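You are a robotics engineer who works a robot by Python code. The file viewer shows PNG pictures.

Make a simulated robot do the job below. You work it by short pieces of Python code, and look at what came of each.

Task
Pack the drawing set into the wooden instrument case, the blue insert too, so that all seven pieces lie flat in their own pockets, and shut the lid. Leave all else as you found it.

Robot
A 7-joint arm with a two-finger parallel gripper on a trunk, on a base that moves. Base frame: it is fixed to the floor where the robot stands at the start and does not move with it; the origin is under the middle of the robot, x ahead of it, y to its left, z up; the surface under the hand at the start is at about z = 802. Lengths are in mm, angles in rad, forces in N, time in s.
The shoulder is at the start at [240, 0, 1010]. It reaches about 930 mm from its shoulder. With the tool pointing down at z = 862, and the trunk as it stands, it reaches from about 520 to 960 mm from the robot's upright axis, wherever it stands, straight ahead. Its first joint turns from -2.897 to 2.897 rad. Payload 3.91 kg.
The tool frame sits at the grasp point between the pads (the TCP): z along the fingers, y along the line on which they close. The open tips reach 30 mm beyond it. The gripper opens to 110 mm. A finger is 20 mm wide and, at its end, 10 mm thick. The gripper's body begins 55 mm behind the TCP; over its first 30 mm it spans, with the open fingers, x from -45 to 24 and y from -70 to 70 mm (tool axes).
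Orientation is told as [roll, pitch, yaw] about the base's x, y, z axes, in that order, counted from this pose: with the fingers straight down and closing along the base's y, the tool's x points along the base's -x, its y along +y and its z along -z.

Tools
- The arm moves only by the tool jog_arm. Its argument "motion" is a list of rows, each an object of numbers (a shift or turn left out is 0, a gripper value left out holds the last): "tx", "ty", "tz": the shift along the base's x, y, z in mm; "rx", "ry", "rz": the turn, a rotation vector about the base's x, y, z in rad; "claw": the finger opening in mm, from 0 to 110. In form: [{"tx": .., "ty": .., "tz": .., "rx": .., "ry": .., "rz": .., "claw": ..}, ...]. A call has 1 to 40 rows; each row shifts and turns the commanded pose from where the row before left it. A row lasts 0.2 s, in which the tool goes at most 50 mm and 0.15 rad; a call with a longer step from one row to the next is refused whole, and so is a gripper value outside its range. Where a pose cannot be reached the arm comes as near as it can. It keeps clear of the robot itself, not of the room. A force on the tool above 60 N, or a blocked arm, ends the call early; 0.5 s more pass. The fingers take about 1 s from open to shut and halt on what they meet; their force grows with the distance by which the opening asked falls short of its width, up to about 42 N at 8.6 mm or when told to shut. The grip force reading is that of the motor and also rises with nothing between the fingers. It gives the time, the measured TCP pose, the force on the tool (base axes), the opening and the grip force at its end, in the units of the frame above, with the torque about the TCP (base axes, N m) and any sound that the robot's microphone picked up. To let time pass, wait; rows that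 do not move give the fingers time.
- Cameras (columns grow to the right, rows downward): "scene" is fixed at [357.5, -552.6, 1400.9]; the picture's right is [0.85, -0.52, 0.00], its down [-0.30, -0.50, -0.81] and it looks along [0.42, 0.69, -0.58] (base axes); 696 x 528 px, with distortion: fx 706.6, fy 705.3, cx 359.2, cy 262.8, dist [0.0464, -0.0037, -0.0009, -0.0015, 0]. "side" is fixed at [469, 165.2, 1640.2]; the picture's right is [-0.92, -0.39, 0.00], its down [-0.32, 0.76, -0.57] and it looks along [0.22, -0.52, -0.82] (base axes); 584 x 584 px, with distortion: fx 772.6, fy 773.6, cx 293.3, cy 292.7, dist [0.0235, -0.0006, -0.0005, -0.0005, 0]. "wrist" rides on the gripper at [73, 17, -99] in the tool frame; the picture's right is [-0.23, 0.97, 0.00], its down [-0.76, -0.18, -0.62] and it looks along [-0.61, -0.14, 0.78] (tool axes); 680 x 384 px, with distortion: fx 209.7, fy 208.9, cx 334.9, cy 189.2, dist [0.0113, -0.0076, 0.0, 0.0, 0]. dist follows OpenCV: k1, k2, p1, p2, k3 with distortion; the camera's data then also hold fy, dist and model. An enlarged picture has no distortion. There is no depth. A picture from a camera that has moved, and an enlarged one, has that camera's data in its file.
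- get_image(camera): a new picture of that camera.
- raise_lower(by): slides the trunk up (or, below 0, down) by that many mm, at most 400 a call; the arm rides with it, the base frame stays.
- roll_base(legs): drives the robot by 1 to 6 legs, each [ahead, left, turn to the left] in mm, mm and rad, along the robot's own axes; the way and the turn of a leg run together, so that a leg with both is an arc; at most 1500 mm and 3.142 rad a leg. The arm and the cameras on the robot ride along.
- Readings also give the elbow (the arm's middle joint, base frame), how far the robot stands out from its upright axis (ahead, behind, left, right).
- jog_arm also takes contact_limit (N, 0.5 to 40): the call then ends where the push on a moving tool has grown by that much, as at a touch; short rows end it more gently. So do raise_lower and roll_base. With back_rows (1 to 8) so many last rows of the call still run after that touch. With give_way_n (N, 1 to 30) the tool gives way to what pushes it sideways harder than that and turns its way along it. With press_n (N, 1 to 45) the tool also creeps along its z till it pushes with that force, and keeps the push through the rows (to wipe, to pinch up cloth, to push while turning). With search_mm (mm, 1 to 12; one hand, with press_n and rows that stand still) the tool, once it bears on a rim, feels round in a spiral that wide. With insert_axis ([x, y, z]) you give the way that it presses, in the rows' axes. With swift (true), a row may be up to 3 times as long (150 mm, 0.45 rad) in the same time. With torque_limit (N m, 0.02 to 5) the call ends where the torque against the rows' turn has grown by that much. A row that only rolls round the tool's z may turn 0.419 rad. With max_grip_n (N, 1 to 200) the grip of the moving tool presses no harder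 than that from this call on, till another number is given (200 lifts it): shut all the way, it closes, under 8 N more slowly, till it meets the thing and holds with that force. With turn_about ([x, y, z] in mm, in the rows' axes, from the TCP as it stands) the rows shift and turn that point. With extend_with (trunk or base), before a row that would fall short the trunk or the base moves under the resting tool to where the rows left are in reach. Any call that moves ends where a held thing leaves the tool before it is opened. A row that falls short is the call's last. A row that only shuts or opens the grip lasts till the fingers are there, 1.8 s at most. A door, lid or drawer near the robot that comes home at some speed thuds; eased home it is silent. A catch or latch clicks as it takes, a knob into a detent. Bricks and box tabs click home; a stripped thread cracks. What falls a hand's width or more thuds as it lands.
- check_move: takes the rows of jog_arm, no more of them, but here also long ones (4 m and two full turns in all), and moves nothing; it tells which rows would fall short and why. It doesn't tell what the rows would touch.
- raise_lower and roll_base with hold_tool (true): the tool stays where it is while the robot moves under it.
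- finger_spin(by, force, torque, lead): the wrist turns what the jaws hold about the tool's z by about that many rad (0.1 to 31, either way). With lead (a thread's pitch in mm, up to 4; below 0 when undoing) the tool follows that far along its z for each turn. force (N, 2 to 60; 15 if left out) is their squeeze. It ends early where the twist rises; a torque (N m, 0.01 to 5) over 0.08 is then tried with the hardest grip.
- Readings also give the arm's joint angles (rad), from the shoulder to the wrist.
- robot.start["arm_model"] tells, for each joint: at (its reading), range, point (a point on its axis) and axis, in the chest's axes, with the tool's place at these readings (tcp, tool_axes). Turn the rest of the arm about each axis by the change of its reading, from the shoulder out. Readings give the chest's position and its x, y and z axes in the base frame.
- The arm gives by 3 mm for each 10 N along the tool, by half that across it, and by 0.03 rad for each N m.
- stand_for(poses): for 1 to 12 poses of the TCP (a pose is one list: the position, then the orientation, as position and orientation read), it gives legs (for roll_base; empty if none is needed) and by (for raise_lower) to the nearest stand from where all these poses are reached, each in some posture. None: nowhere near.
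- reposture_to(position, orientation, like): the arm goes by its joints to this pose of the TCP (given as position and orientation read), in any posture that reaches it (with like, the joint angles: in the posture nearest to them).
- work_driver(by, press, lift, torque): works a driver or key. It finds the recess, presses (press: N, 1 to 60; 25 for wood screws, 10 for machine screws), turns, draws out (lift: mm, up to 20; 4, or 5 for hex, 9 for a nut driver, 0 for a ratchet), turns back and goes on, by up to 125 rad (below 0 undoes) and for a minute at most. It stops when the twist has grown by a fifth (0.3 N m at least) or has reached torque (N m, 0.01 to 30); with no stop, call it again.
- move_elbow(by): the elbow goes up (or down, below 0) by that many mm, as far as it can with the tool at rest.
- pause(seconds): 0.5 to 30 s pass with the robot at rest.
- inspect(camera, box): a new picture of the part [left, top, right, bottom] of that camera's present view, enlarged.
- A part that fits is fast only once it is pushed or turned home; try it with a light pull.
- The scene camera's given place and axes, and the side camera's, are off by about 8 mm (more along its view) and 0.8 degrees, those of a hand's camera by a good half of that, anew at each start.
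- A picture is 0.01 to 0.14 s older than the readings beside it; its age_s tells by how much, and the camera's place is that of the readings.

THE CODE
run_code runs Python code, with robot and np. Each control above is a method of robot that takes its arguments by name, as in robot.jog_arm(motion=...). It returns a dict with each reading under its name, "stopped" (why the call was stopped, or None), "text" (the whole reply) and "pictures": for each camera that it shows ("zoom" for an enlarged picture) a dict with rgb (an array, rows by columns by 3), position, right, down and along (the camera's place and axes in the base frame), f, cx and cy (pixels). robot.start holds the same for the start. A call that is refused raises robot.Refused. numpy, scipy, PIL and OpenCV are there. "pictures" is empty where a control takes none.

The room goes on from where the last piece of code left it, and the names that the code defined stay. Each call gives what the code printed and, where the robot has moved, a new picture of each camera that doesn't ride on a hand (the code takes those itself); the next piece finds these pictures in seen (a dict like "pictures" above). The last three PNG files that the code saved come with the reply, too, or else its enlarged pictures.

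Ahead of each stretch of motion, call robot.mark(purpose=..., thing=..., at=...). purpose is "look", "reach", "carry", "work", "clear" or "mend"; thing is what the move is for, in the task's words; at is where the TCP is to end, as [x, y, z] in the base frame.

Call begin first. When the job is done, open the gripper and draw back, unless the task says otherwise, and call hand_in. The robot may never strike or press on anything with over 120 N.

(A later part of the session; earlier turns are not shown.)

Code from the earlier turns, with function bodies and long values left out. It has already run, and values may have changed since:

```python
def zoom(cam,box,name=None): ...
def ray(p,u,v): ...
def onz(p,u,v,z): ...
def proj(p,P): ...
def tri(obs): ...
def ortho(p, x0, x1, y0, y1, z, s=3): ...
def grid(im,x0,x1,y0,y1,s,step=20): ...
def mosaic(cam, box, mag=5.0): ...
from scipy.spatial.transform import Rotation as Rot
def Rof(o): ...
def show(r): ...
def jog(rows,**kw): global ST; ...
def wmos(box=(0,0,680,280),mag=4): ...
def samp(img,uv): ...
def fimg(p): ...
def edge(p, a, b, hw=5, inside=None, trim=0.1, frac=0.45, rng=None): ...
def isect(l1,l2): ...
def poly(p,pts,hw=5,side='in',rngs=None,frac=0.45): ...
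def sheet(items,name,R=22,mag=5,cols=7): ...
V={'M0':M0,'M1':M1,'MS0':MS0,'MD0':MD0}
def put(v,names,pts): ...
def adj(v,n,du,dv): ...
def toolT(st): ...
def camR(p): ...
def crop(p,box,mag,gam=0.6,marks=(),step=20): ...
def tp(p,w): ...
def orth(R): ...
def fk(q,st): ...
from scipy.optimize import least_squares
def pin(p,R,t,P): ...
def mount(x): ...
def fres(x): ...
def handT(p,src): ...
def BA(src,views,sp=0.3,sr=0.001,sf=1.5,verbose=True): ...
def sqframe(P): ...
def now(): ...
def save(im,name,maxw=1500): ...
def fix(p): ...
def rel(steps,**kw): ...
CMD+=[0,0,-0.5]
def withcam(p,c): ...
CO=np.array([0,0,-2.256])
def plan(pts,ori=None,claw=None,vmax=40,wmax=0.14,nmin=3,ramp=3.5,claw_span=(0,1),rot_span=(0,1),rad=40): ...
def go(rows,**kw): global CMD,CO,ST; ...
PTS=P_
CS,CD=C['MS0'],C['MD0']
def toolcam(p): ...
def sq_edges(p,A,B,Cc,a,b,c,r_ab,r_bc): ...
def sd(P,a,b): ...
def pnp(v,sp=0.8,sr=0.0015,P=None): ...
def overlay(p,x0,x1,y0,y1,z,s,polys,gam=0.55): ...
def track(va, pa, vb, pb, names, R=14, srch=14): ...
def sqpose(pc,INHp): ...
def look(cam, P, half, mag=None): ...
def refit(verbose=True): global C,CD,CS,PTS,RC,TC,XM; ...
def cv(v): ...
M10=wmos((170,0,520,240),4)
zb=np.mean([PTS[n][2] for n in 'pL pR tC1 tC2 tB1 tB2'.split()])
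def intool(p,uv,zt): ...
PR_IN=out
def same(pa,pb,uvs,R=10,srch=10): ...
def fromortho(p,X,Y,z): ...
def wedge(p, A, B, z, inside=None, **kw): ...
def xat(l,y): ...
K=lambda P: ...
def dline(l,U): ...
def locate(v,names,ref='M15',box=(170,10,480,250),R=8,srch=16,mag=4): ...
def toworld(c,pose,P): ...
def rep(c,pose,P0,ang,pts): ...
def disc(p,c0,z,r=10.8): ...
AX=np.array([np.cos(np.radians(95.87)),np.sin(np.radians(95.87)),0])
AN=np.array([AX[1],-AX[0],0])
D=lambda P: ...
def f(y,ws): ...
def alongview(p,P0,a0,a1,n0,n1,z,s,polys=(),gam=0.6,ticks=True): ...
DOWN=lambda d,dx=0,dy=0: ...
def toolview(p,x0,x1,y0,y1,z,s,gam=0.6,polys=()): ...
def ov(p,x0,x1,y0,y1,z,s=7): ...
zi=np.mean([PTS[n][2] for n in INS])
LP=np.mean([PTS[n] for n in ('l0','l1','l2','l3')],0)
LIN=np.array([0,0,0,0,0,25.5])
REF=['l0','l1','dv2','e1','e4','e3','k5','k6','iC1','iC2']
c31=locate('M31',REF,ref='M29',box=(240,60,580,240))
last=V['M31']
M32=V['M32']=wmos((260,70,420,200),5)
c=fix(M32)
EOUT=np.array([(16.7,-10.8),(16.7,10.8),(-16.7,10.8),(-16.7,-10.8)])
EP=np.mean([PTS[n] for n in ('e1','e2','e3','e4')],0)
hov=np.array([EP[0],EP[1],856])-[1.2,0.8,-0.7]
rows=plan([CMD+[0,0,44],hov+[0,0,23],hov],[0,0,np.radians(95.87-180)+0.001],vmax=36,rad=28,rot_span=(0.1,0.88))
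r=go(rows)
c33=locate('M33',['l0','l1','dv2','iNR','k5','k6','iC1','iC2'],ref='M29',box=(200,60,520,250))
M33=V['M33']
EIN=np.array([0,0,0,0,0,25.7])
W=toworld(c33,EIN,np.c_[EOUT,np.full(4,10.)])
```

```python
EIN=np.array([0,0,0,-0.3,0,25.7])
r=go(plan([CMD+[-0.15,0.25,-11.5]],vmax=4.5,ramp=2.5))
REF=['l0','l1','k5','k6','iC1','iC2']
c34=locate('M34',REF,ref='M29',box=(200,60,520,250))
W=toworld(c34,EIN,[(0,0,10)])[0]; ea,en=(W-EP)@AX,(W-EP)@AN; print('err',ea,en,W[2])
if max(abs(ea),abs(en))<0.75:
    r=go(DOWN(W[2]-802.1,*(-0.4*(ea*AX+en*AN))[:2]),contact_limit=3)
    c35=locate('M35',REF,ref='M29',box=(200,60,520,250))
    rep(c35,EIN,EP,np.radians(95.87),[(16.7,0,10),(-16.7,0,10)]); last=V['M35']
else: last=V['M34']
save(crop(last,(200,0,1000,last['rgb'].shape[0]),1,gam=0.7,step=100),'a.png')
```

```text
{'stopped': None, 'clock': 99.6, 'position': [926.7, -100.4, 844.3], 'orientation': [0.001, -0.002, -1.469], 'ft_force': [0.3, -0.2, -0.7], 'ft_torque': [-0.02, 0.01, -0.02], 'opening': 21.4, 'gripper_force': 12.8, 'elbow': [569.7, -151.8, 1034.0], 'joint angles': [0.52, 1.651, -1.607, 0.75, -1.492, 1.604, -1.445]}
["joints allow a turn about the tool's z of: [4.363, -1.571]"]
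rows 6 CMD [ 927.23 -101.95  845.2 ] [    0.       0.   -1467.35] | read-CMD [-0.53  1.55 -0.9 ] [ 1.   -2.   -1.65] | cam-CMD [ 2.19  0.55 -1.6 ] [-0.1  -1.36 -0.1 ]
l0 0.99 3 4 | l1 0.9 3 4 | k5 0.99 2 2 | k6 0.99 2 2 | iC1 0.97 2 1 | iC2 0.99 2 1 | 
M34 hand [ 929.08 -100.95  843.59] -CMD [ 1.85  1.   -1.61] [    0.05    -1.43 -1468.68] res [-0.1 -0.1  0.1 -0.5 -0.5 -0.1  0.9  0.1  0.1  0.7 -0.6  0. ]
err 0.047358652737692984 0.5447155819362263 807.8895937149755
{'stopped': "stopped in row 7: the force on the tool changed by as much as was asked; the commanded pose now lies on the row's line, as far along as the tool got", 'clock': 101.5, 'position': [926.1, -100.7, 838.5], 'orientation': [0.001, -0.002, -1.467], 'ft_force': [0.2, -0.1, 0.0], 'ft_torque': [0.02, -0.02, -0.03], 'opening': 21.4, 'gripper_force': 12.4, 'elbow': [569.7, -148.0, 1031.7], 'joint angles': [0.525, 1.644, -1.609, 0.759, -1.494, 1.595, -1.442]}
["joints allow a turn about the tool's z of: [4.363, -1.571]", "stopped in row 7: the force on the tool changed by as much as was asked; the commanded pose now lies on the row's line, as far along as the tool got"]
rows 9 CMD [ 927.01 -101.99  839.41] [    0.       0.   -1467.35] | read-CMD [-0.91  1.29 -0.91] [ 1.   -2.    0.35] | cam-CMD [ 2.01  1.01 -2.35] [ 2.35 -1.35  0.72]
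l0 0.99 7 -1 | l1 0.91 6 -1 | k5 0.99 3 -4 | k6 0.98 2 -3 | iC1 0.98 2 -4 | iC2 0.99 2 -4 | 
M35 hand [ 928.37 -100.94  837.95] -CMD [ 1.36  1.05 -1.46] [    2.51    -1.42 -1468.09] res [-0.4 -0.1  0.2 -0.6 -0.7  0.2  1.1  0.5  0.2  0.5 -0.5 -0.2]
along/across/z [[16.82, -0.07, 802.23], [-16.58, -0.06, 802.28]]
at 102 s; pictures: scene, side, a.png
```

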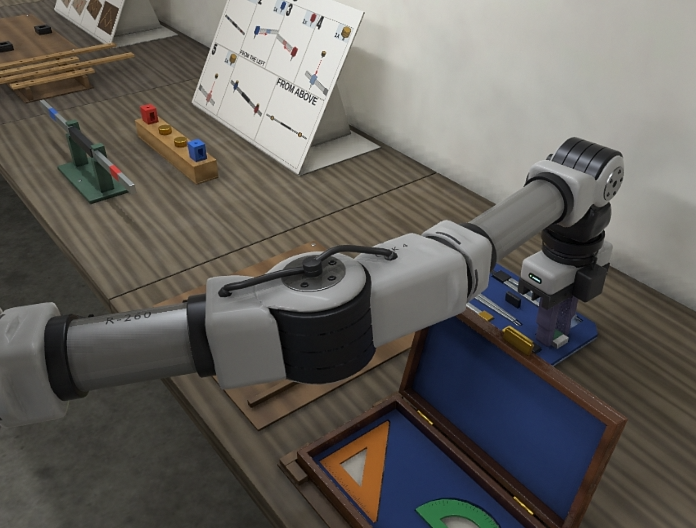

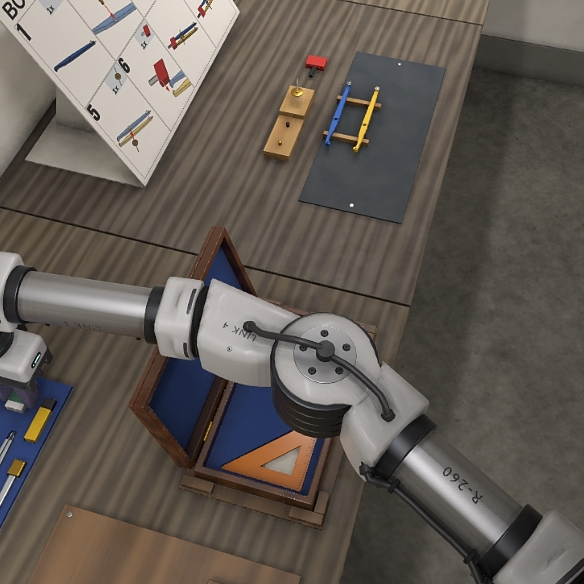

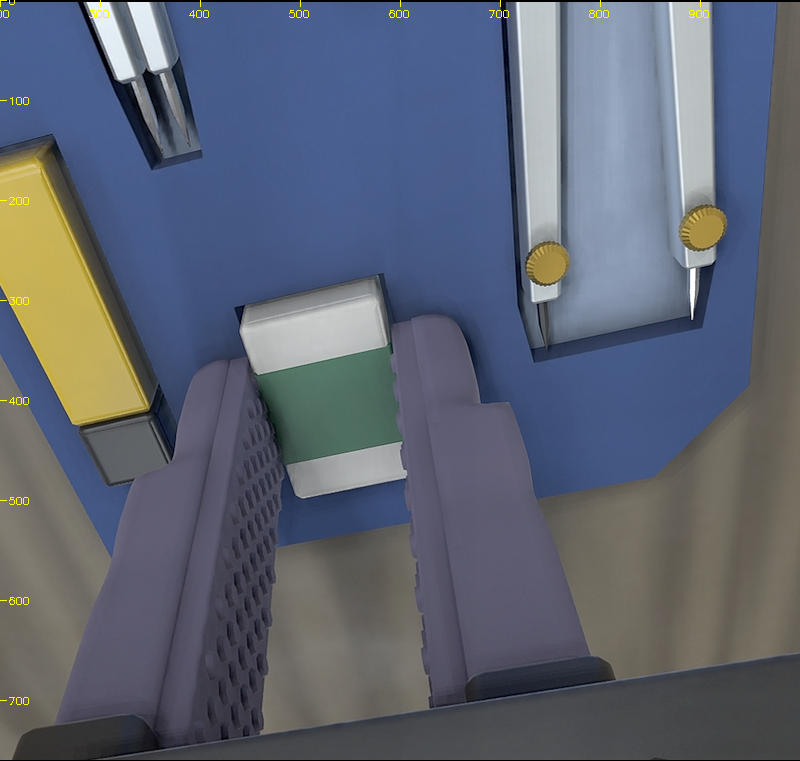

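```python
CMD[2]=838.8
MSc=cv('MS0')
print('knob',tri([(cv('M25'),836,749),(MSc,1273,317)]),tri([(cv('M25'),835,650),(MSc,1222,287)]),tri([(cv('M29'),801,227),(MSc,1273,317)]))
IC=(PTS['iNL']+PTS['iFL']+2*PTS['iNR']+(PTS['iFL']-PTS['iNL']))/4; print(IC)
robot.mark(purpose='clear',thing='eraser',at=[927,-102,866])
r=go([dict(claw=26),dict(tz=0),dict(tz=1.5),dict(tz=4)])
hov=np.array([IC[0],IC[1],866])-[1.5,1.2,-0.9]
rows=plan([[CMD[0],CMD[1],872],hov+[0,0,6],hov],[0,0,np.radians(95.87-180)+0.001],claw=15,claw_span=(0.3,1),vmax=22,rad=18,ramp=3)
robot.mark(purpose='reach',thing='blue insert',at=[float(IC[0]),float(IC[1]),842.5])
r=go(rows)
c36=locate('M36',['k3','k4','k5','k6','l0','l1','iC1','k1','k2'],ref='M25',box=(160,0,520,250)) if False else None
M36=V['M36']=wmos((160,0,520,250),4)
track('M29',cv('M29'),'M36',fix(M36),['k5','k6','l0','iC1','iNR'],R=8,srch=16); track('M25',cv('M25'),'M36',fix(M36),['k3','k4'],R=8,srch=16)
c36=pnp('M36')
save(crop(M36,(0,0,M36['rgb'].shape[1],M36['rgb'].shape[0]),1,gam=0.7,step=100),'a.png',1200)
save(toolview(M36,-20,20,-10,10,c36['t'][2]-820.7,14,polys=[[(11.5,-3.2),(11.5,3.2),(-11.5,3.2),(-11.5,-3.2)]]),'b.png')
```

```text
knob (array([933.4, -33.6, 821.4]), [0.3, 0.3]) (array([931.2, -11. , 820.6]), [0.1, 0.1]) (array([933.2, -34.1, 822. ]), [0.0, 0.0])
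[928.43 -23.28 806.34]
{'stopped': None, 'clock': 103.0, 'position': [927.6, -99.6, 844.9], 'orientation': [0.001, -0.002, -1.467], 'ft_force': [0.2, -0.3, -0.5], 'ft_torque': [0.04, 0.02, 0.01], 'opening': 26.4, 'gripper_force': 0.1, 'elbow': [570.3, -149.9, 1032.8], 'joint angles': [0.52, 1.651, -1.607, 0.749, -1.491, 1.604, -1.447]}
["joints allow a turn about the tool's z of: [4.363, -1.571]"]
rows 4 CMD [ 927.01 -101.99  844.3 ] [    0.       0.   -1467.35] | read-CMD [0.59 2.39 0.6 ] [ 1.   -2.    0.35] | cam-CMD [ 1.01  2.14 -0.18] [ 1.34 -1.98  0.7 ]
{'stopped': None, 'clock': 105.8, 'position': [927.2, -22.9, 867.2], 'orientation': [0.007, 0.003, -1.468], 'ft_force': [-0.4, 0.3, -0.2], 'ft_torque': [0.03, -0.03, 0.04], 'opening': 17.3, 'gripper_force': 0.1, 'elbow': [578.4, -122.4, 1046.4], 'joint angles': [0.443, 1.684, -1.592, 0.813, -1.473, 1.625, -1.302]}
["joints allow a turn about the tool's z of: [4.363, -1.571]"]
rows 9 CMD [926.93 -24.48 866.9 ] [    0.       0.   -1467.35] | read-CMD [0.27 1.58 0.3 ] [ 7.    3.   -0.65] | cam-CMD [ 2.48  1.28 -0.32] [7.96 3.92 0.73]
k5 0.84 6 -5 | k6 0.07 16 -16 | l0 0.83 1 -16 | iC1 0.94 5 -3 | iNR 0.2 9 4 | 
k3 0.99 6 -6 | k4 0.99 6 -5 | 
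M36 hand [928.2  -23.55 866.75] -CMD [ 1.27  0.93 -0.15] [    8.98     4.12 -1470.57] res [-0.3  1.9  1.2  0.  -3.7 -4.9 -0.   0.2  0.3 -0. ]
scale 1.2025
at 106 s; pictures: scene, side, a.png, b.png
```

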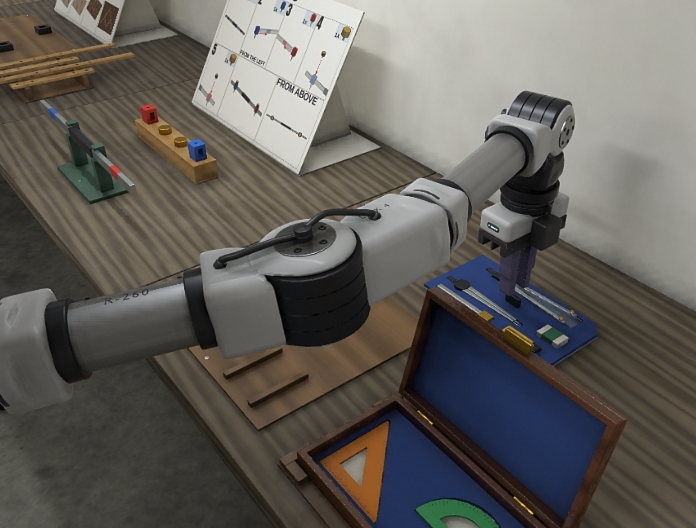

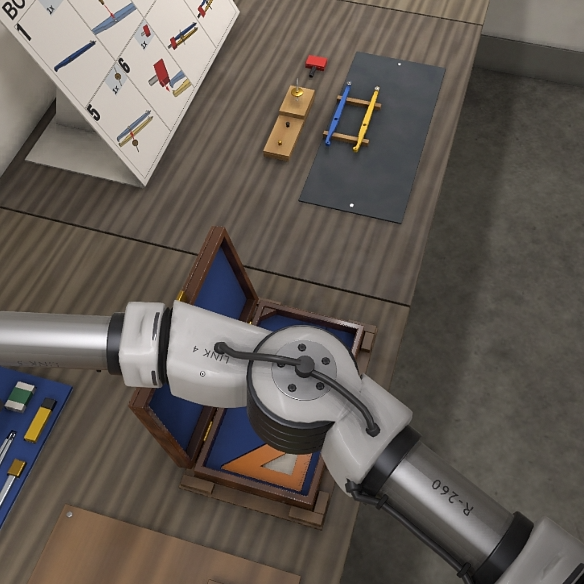

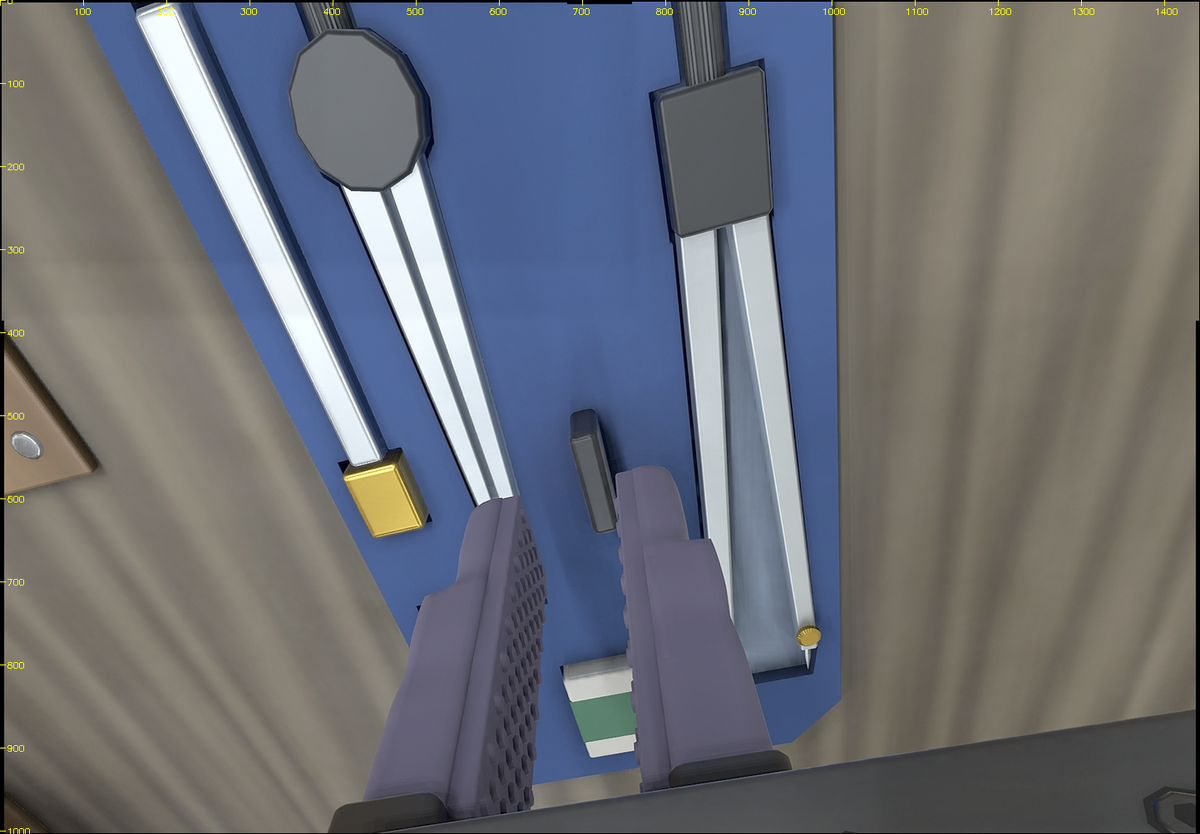

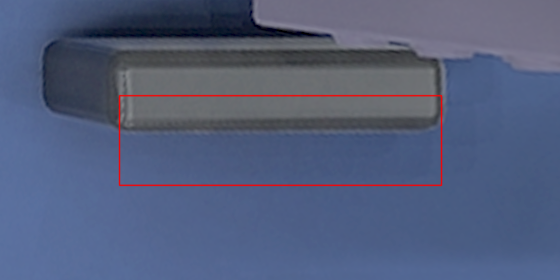

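```python
rows=plan([CMD+3.4*AN+[0,0,-10],CMD+3.4*AN+[0,0,-24.8]],[0,0,CO[2]+0.002],vmax=7,ramp=2,rad=5)
r=go(rows+[dict(tz=0)],contact_limit=6)
assert r['stopped'] is None
r=go([dict(claw=0),dict(tz=0),dict(tz=0)],max_grip_n=40)
M37=V['M37']=wmos((60,0,600,250),4)
save(crop(M37,(0,0,M37['rgb'].shape[1],M37['rgb'].shape[0]),1,gam=0.7,step=100),'a.png',1400)
```

```text
{'stopped': None, 'clock': 107.6, 'position': [929.3, -22.1, 842.5], 'orientation': [0.007, 0.003, -1.468], 'ft_force': [0.0, 0.1, 0.0], 'ft_torque': [0.02, -0.02, 0.0], 'opening': 16.4, 'gripper_force': 0.0, 'elbow': [581.3, -117.0, 1035.0], 'joint angles': [0.435, 1.649, -1.607, 0.801, -1.487, 1.593, -1.309]}
["joints allow a turn about the tool's z of: [4.363, -1.571]"]
rows 8 CMD [930.32 -24.13 842.1 ] [    0.       0.   -1465.35] | read-CMD [-1.02  2.03  0.4 ] [ 7.    3.   -2.65] | cam-CMD [0.73 2.1  0.31] [ 4.67  2.93 -1.98]
{'stopped': None, 'clock': 108.8, 'position': [929.3, -22.1, 842.7], 'orientation': [0.007, 0.003, -1.468], 'ft_force': [0.3, -0.2, -0.1], 'ft_torque': [-0.02, 0.01, 0.01], 'opening': 5.0, 'gripper_force': 42.3, 'elbow': [581.3, -117.0, 1035.0], 'joint angles': [0.435, 1.649, -1.607, 0.801, -1.487, 1.593, -1.309]}
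['mean force: [-0.03, 0.02, 0.12]', "joints allow a turn about the tool's z of: [4.363, -1.571]"]
rows 3 CMD [930.32 -24.13 842.1 ] [    0.       0.   -1465.35] | read-CMD [-1.02  2.03  0.6 ] [ 7.    3.   -2.65] | cam-CMD [0.76 2.11 0.5 ] [ 4.89  2.98 -1.91]
scale 1.5757142857142856
at 109 s; pictures: scene, side, a.png
```

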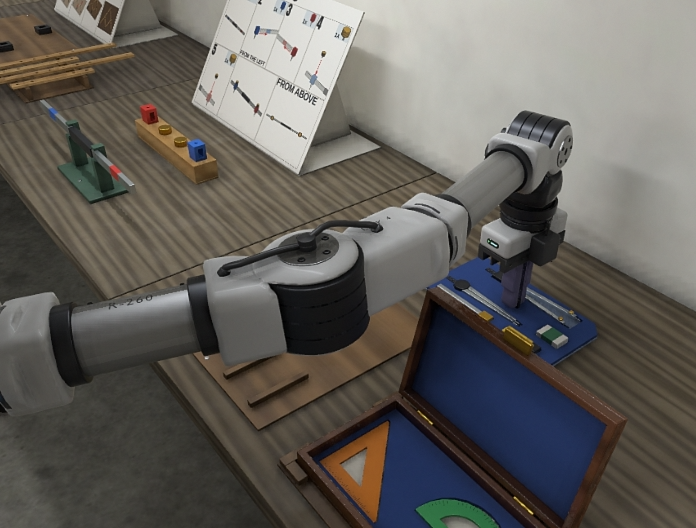

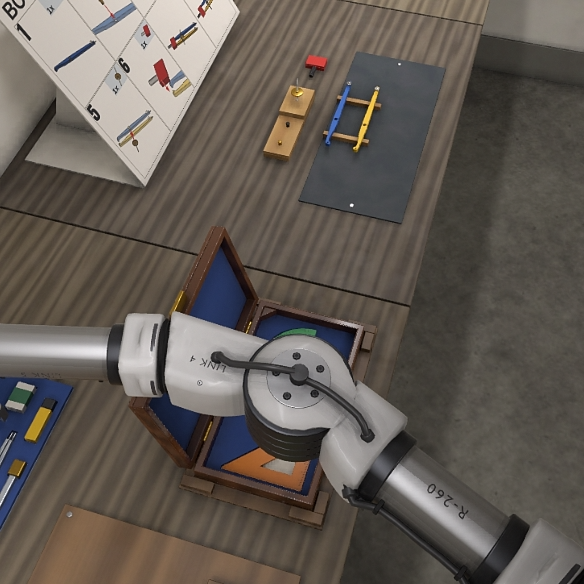

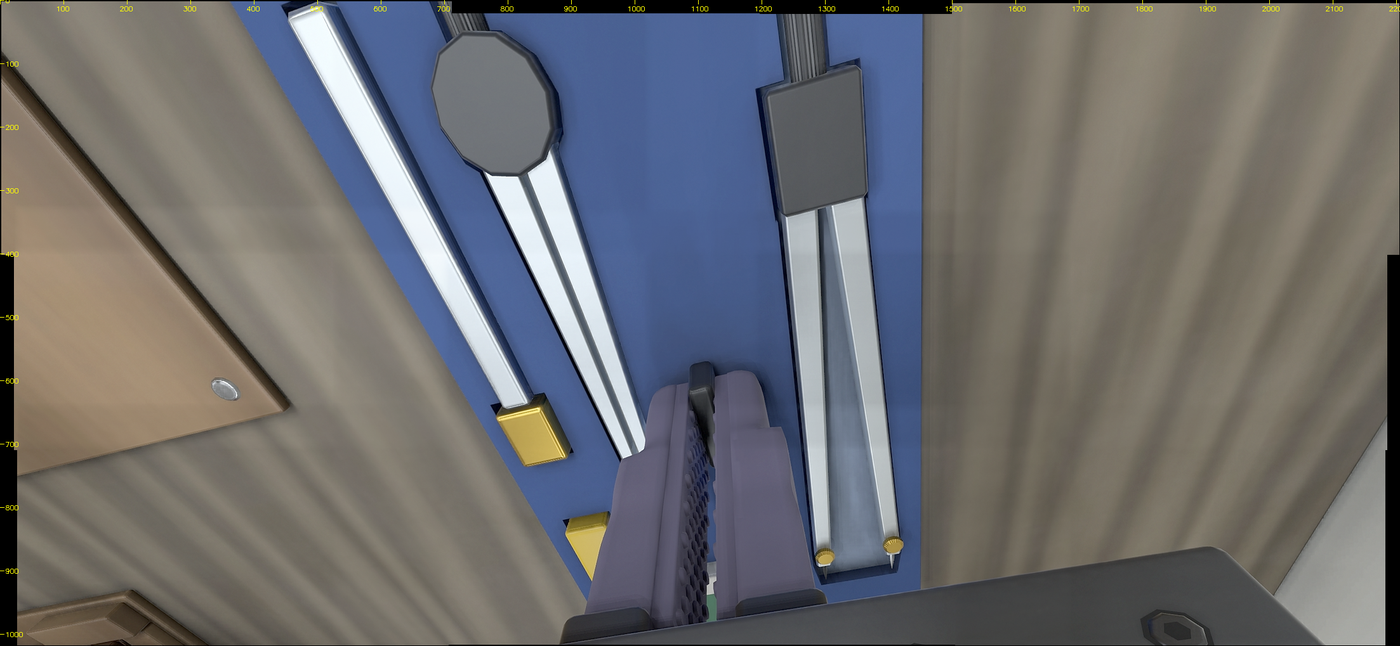

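```python
rows=plan([CMD+[0,0,48],[835,68,893],[612,70,893],[611,-10,893]],vmax=26,ramp=4,rad=55)
print(len(rows),robot.check_move(motion=rows)['text'])
P=CMD+np.cumsum([[w['tx'],w['ty'],w['tz']] for w in rows],0)
CC=(PTS['cNL']+PTS['cFR'])/2
# least distance of the insert's outline to the lid (as a box seen from above at the insert's height)
ol=np.array([PTS[n]-[931,-22,0] for n in ('iNL','iFL','iC1','iC2','iNR','iNL')])[:,:2]; ol=np.concatenate([np.linspace(ol[i],ol[i+1],30) for i in range(5)])
dm=[]
for q in P:
    w=ol+q[:2]-CC[:2]; a=w@AX[:2]; n=w@AN[:2]; n0=68+0.277*max(q[2]-43-826,0); n1=n0+25
    dm.append(np.hypot(np.maximum(np.abs(a)-118,0),np.maximum(np.maximum(n0-n,n-n1),0)).min())
print(np.round(dm))
assert min(dm)>14
robot.mark(purpose='carry',thing='blue insert',at=[641,-216,854])
r=go(rows)
M38=V['M38']=wmos((160,0,500,250),4)
k=M37['rgb'].shape[1]/1400
print(same(M37,M38,np.array([(757,88),(860,60),(544,395),(898,571),(564,520),(822,586)])*k))
save(look('side',[645,-250,815],70),'a.png'); save(look('scene',[620,-60,850],130),'b.png')
```

```text
22 every row is in reach
[156. 156. 155. 143. 125. 108.  91.  74.  57.  45.  41.  44.  47.  50.  53.  53.  49.  39.  26.  23.  24.  24.]
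{'stopped': None, 'clock': 113.5, 'position': [611.7, -10.0, 894.7], 'orientation': [-0.001, -0.001, -1.468], 'ft_force': [0.3, -0.8, -1.7], 'ft_torque': [-0.02, 0.01, -0.01], 'opening': 5.0, 'gripper_force': 42.3, 'elbow': [414.2, -310.5, 1074.9], 'joint angles': [1.161, 1.738, -1.381, 2.22, -1.321, 1.62, -0.59]}
["joints allow a turn about the tool's z of: [2.967, -2.443]"]
rows 22 CMD [611. -10. 893.] [    0.       0.   -1465.35] | read-CMD [ 0.7 -0.   1.7] [-1.   -1.   -2.65] | cam-CMD [ 2.12  1.36 -1.06] [-3.51 -2.48 -3.  ]
[[ 0.4  -0.6   0.9 ]
 [ 1.29 -0.3   0.98]
 [ 0.39 -0.95  0.98]
 [ 0.25  0.38  0.95]
 [ 1.83 -0.19  0.94]
 [-0.08  0.03  0.99]]
at 114 s; pictures: scene, side, a.png, b.png
```

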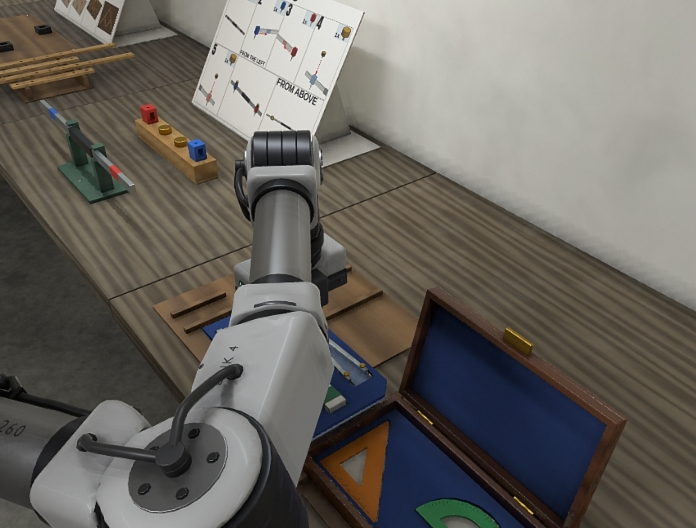

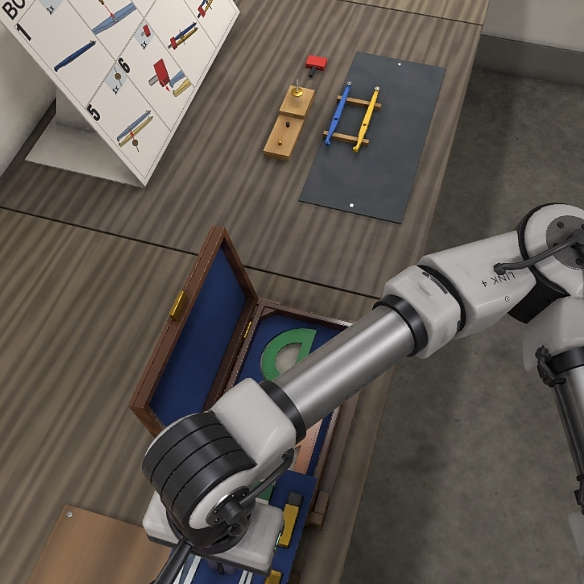

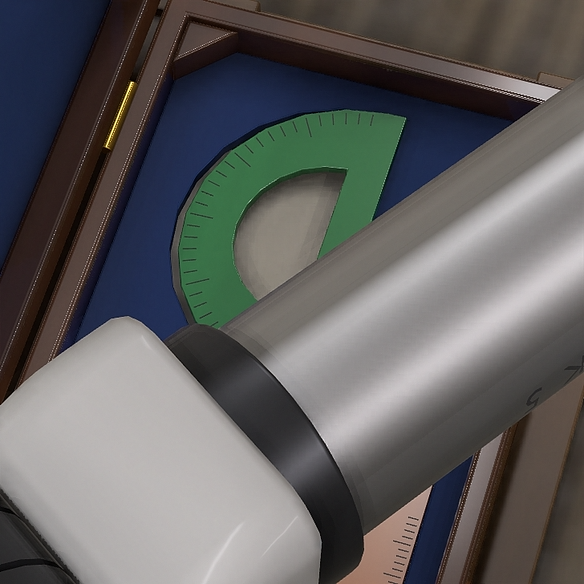

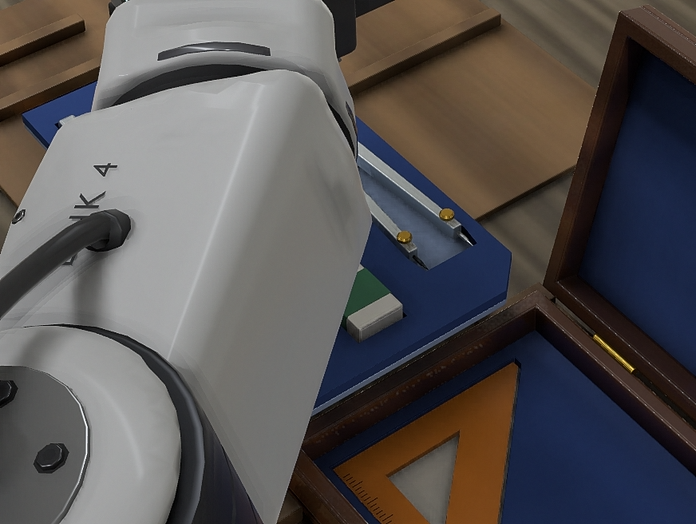

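```python
zs=look('side',[655,-295,811],28); zc=look('scene',[660,-255,811],58)
print(zs['f'],zc['f'])
a=crop(zs,(0,0,584,584),1.5,gam=0.6,step=50); save(a,'a.png'); save(crop(zc,(0,200,696,zc['rgb'].shape[0]),1.8,gam=0.6,step=50),'b.png')
W=PR_IN@cv('M10')['R'].T+cv('M10')['t']
im1=overlay(cv('M5'),620,695,-325,-212,zb,7,[(W,(255,0,0))]); im2=overlay(withcam(mosaic('side',[240,310,340,400],6),CD),620,695,-325,-212,zb,7,[(W,(255,0,0))])
save(np.hstack([im1,im2]),'c.png',1700)
```

```text
8057.2 4232.3
at 114 s; pictures: a.png, b.png, c.png
```

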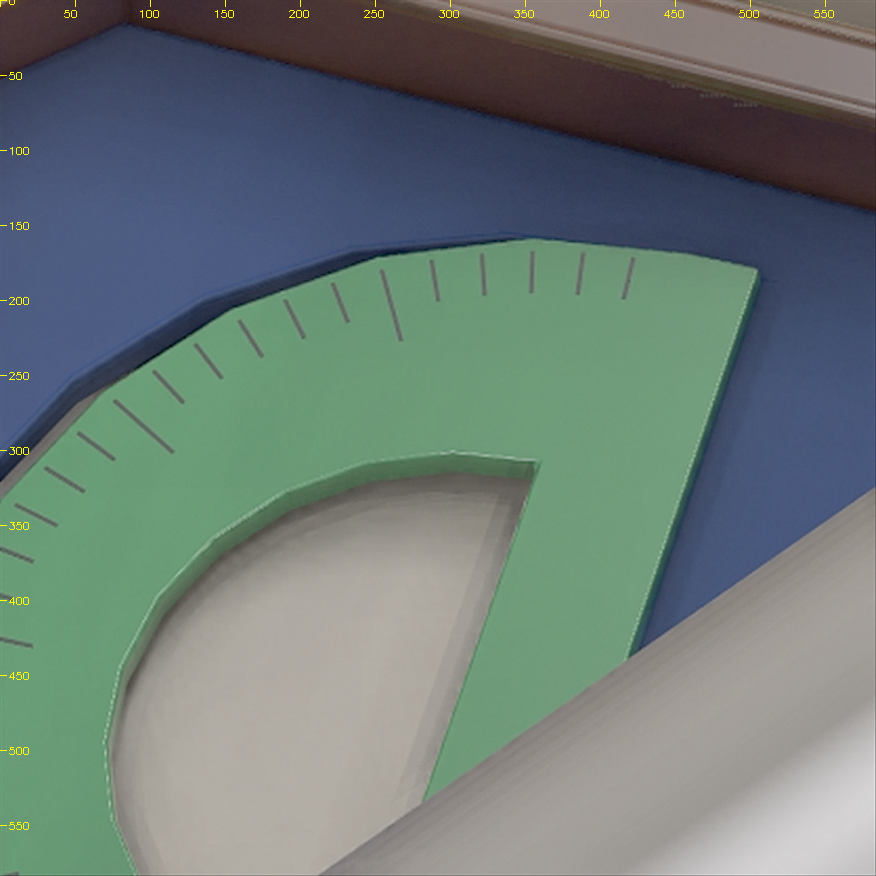

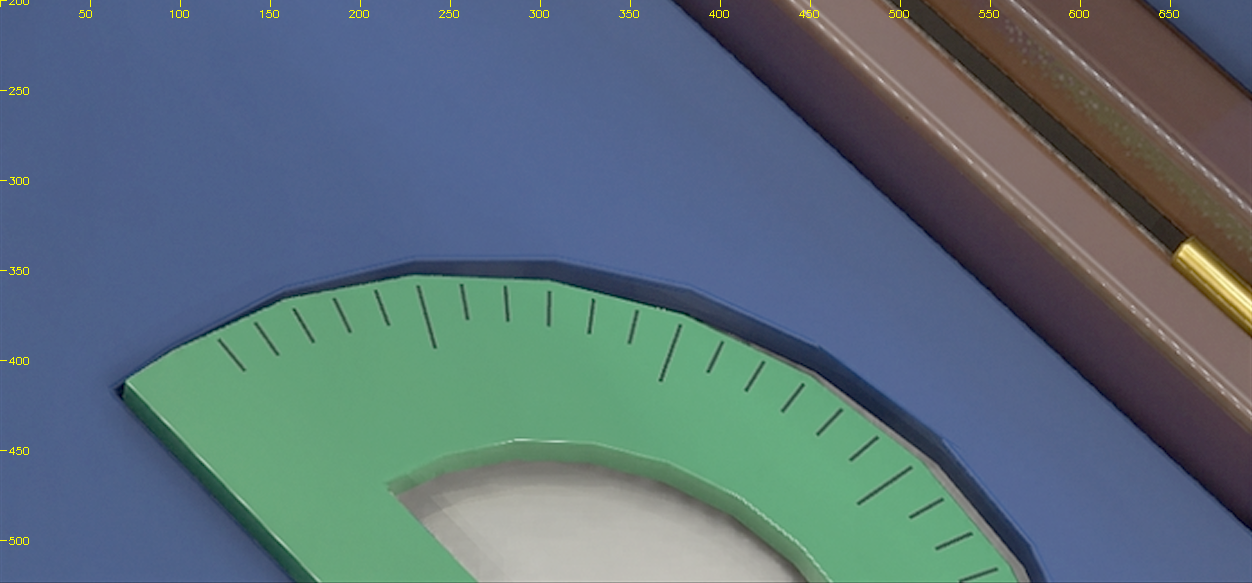

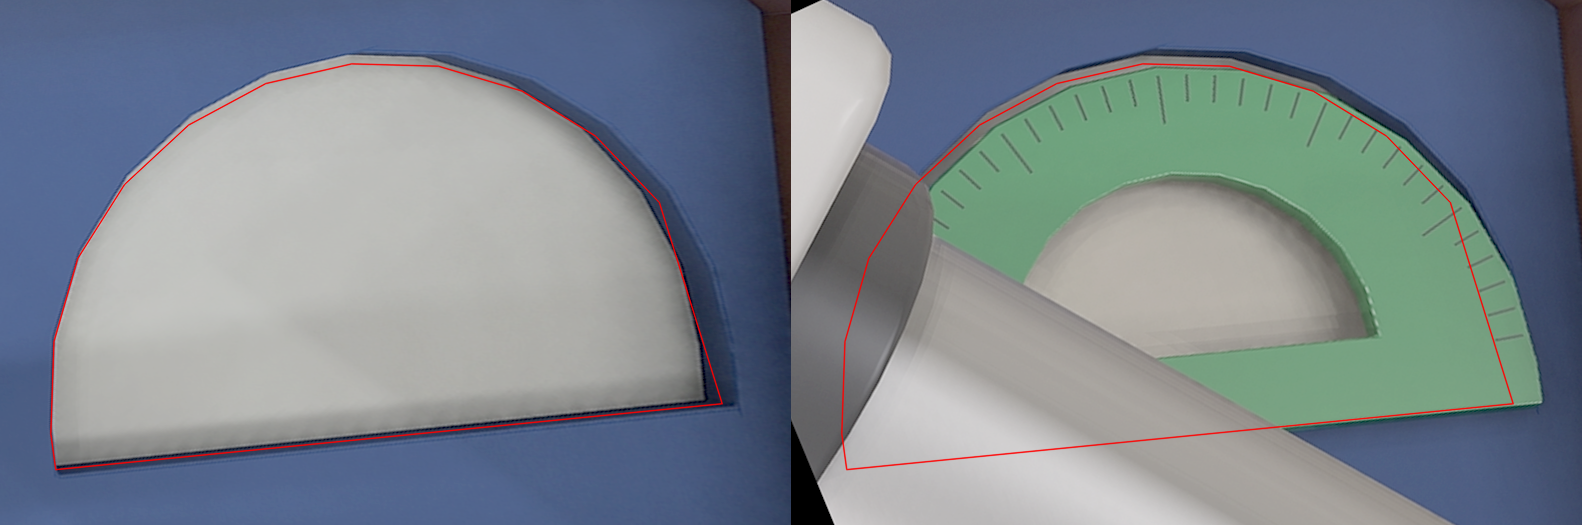

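```python
PM=dict(zip('prL pra t30 t60 t90 t120'.split(),intool(M10,[(523.5,334),(651,474),(737,391),(855,471),(901,586),(877,696)],28.1)))
x0=PM['t90'][0]; PM={n:np.array([v[0]-x0,v[1],0]) for n,v in PM.items()}
for a_,b_ in (('prL','prR'),('pra','prb'),('t30','t150')): PM[b_]=PM[a_]*[-1,1,1]
print({n:v.round(1).tolist() for n,v in PM.items()})
RB=np.array([AX,AN,[0,0,-1.]]).T
def prfit(obs):
    def T(y,P): return (np.atleast_2d(P)@Rot.from_rotvec(y[:3]).as_matrix().T)@RB.T+y[3:]
    s=least_squares(lambda y:np.concatenate([(proj(p_,T(y,PM[n]))[0]-u)/p_['f']*np.linalg.norm(p_['position']-y[3:]) for p_,n,u in obs]),[0,0,0,638,-268,811],x_scale=[.01]*3+[1]*3)
    print('rot',s.x[:3]*1000,'res mm',s.fun.round(2)); print({n:T(s.x,PM[n])[0].round(1).tolist() for n in ('prL','prR','t90')}); return s.x
y=prfit([(zc,'prL',(69,411)),(zc,'pra',(214,469)),(zc,'t30',(242,393)),(zc,'t60',(367,411)),(zc,'t90',(477,480)),(zs,'prR',(507,179)),(zs,'prb',(361,307)),(zs,'t150',(268,227)),(zs,'t120',(116,302)),(zs,'t90',(22,431))])
print(PTS['pL'],PTS['pR'],zb, onz(zc,62,416,zb), onz(zs,510,186,zb))
# the set square, for comparison
zq=look('scene',[605,-160,811],58); save(crop(zq,(0,0,696,zq['rgb'].shape[0]),1.5,gam=0.6,step=50),'a.png')
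```

```text
{'prL': [47.8, -6.0, 0.0], 'pra': [26.2, 5.8, 0.0], 't30': [34.4, 19.7, 0.0], 't60': [19.8, 34.2, 0.0], 't90': [0.0, 39.6, 0.0], 't120': [-20.1, 34.4, 0.0], 'prR': [-47.8, -6.0, 0.0], 'prb': [-26.2, 5.8, 0.0], 't150': [-34.4, 19.7, 0.0]}
rot [73.96  9.55  6.96] res mm [ 0.08 -0.1  -0.33 -0.08 -0.21 -0.06 -0.08  0.24 -0.07  0.28 -0.21  0.2  -0.12  0.06 -0.01 -0.09 -0.12 -0.39 -0.08 -0.24]
{'prL': [627.8, -222.3, 815.2], 'prR': [636.8, -317.5, 814.4], 't90': [677.5, -265.5, 811.4]}
[ 627.15 -220.32  811.26] [ 636.6  -316.3   812.17] 811.5665590323671 [ 627.78 -220.45  811.57] [ 636.59 -318.59  811.57]
at 114 s; pictures: a.png
```

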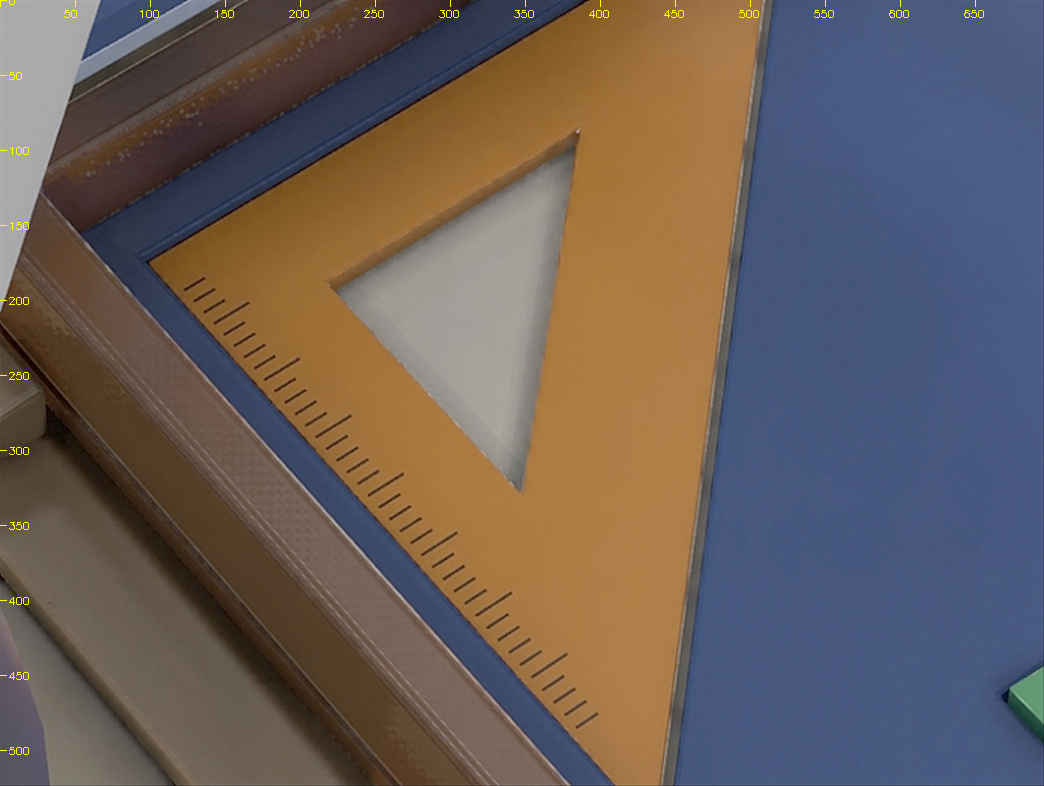

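```python
robot.mark(purpose='mend',thing='blue insert',at=[724,130,852.5])
rows=plan([[614,62,893],[724,130,888],[724,130,858]],vmax=24,ramp=3.5,rad=40)
r=go(rows)
r=go(DOWN(6.0),contact_limit=4)
save(look('scene',[722,130,815],130),'a.png')
```

```text
{'stopped': None, 'clock': 116.6, 'position': [723.9, 130.6, 857.2], 'orientation': [0.003, 0.005, -1.467], 'ft_force': [-0.4, 0.6, -2.3], 'ft_torque': [0.02, -0.01, -0.02], 'opening': 5.0, 'gripper_force': 42.0, 'elbow': [547.2, -185.7, 1065.1], 'joint angles': [0.644, 1.731, -1.553, 1.796, -1.412, 1.546, -0.522]}
["joints allow a turn about the tool's z of: [3.665, -2.443]"]
rows 14 CMD [724. 130. 858.] [    0.       0.   -1465.35] | read-CMD [-0.1  0.6 -0.8] [ 3.    5.   -1.65] | cam-CMD [ 1.94  1.26 -0.14] [ 4.25  3.64 -4.18]
{'stopped': "stopped in row 8: the force on the tool changed by as much as was asked; the commanded pose now lies on the row's line, as far along as the tool got", 'clock': 118.7, 'position': [723.5, 131.2, 853.3], 'orientation': [0.001, 0.005, -1.467], 'ft_force': [0.1, 1.1, 0.9], 'ft_torque': [-0.04, 0.02, -0.04], 'opening': 5.0, 'gripper_force': 42.2, 'elbow': [545.6, -182.5, 1062.8], 'joint angles': [0.642, 1.728, -1.56, 1.796, -1.415, 1.543, -0.52]}
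["joints allow a turn about the tool's z of: [3.665, -2.443]", "stopped in row 8: the force on the tool changed by as much as was asked; the commanded pose now lies on the row's line, as far along as the tool got"]
rows 9 CMD [724. 130. 852.] [    0.       0.   -1465.35] | read-CMD [-0.5  1.2  1.3] [ 1.    5.   -1.65] | cam-CMD [0.95 2.07 1.97] [ 2.24  4.01 -4.04]
at 119 s; pictures: scene, side, a.png
```

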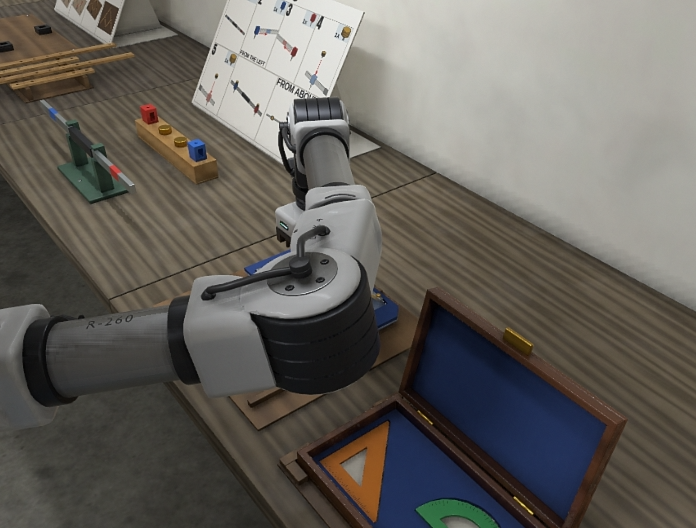

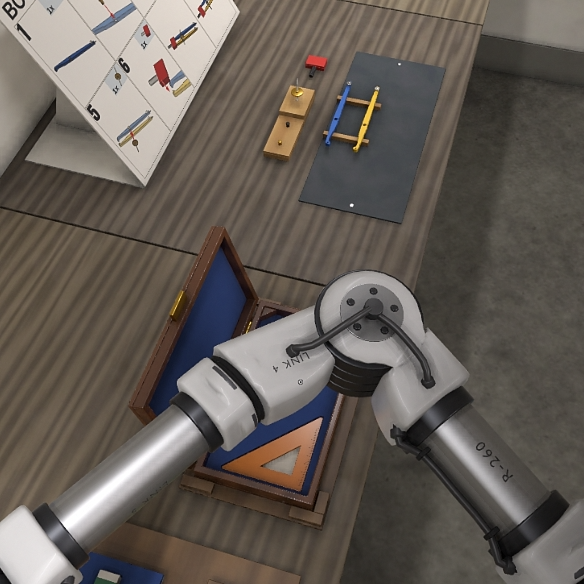

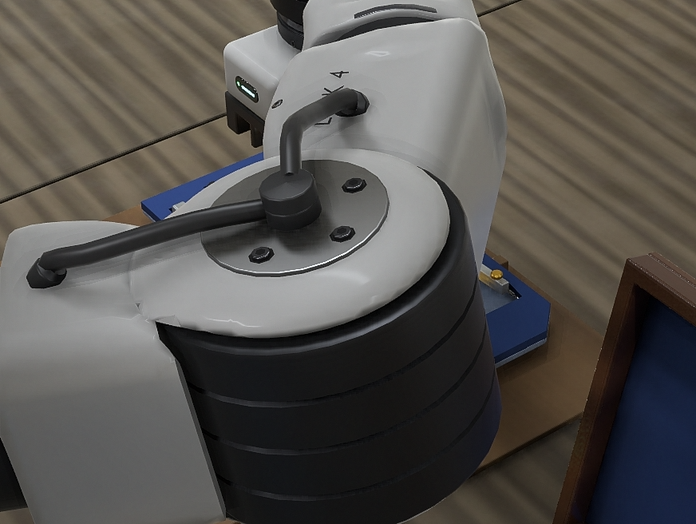

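```python
CMD[2]=853.2; CMD_INS=CMD.copy(); CO_INS=CO.copy()
robot.mark(purpose='mend',thing='protractor',at=[639,-269,842.3])
r=go([dict(claw=17),dict(tz=0),dict(tz=1.5),dict(tz=4)])
hov=np.array([638.8,-269.2,858])-[1.7,1.0,-0.6]
rows=plan([[724,130,892],[618,10,895],[hov[0]-4,hov[1]+10,892],hov],[0,0,-1.472],vmax=40,rad=45)
print(robot.check_move(motion=rows)['text'])
r=go(rows)
c39=locate('M39',['tB1','tB2','h3','h4','cFR'],ref='M10',box=(170,0,520,240),R=9); M39=V['M39']
save(crop(M39,(300,200,1150,M39['rgb'].shape[0]),1.2,gam=0.7,step=100),'a.png')
```

```text
{'stopped': None, 'clock': 120.3, 'position': [723.4, 132.0, 861.0], 'orientation': [0.001, 0.005, -1.467], 'ft_force': [-0.7, 0.2, -1.0], 'ft_torque': [-0.03, 0.0, 0.01], 'opening': 17.1, 'gripper_force': 0.0, 'elbow': [543.6, -184.3, 1064.2], 'joint angles': [0.639, 1.735, -1.552, 1.792, -1.407, 1.55, -0.52]}
["joints allow a turn about the tool's z of: [3.665, -2.443]"]
rows 4 CMD [724.  130.  858.7] [    0.       0.   -1465.35] | read-CMD [-0.6  2.   2.3] [ 1.    5.   -1.65] | cam-CMD [ 1.5   2.55 -0.01] [ 2.02  3.8  -4.46]
every row is in reach
{'stopped': None, 'clock': 124.0, 'position': [637.4, -269.3, 859.9], 'orientation': [0.0, 0.006, -1.477], 'ft_force': [-0.3, 0.4, -0.5], 'ft_torque': [-0.01, 0.0, -0.04], 'opening': 17.1, 'gripper_force': 0.0, 'elbow': [289.2, -358.2, 1032.7], 'joint angles': [1.534, 1.637, -1.468, 1.869, -1.47, 1.648, -1.323]}
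["joints allow a turn about the tool's z of: [4.363, -1.571]"]
rows 17 CMD [ 637.1 -270.2  858.6] [    0.       0.   -1472.04] | read-CMD [0.3 0.9 1.3] [ 0.    6.   -4.96] | cam-CMD [ 2.56  1.41 -0.  ] [ 1.45  6.6  -6.6 ]
tB1 0.99 13 -1 | tB2 0.99 13 -1 | h3 0.98 4 -1 | h4 0.97 4 -1 | cFR 0.97 3 -2 | 
M39 hand [ 638.46 -268.41  859.77] -CMD [1.36 1.79 1.17] [    0.91     6.91 -1476.7 ] res [ 0.1  0.  -0.8  0.3 -0.9  0.9  0.5 -0.9  1.3 -0.3]
at 124 s; pictures: scene, side, a.png
```

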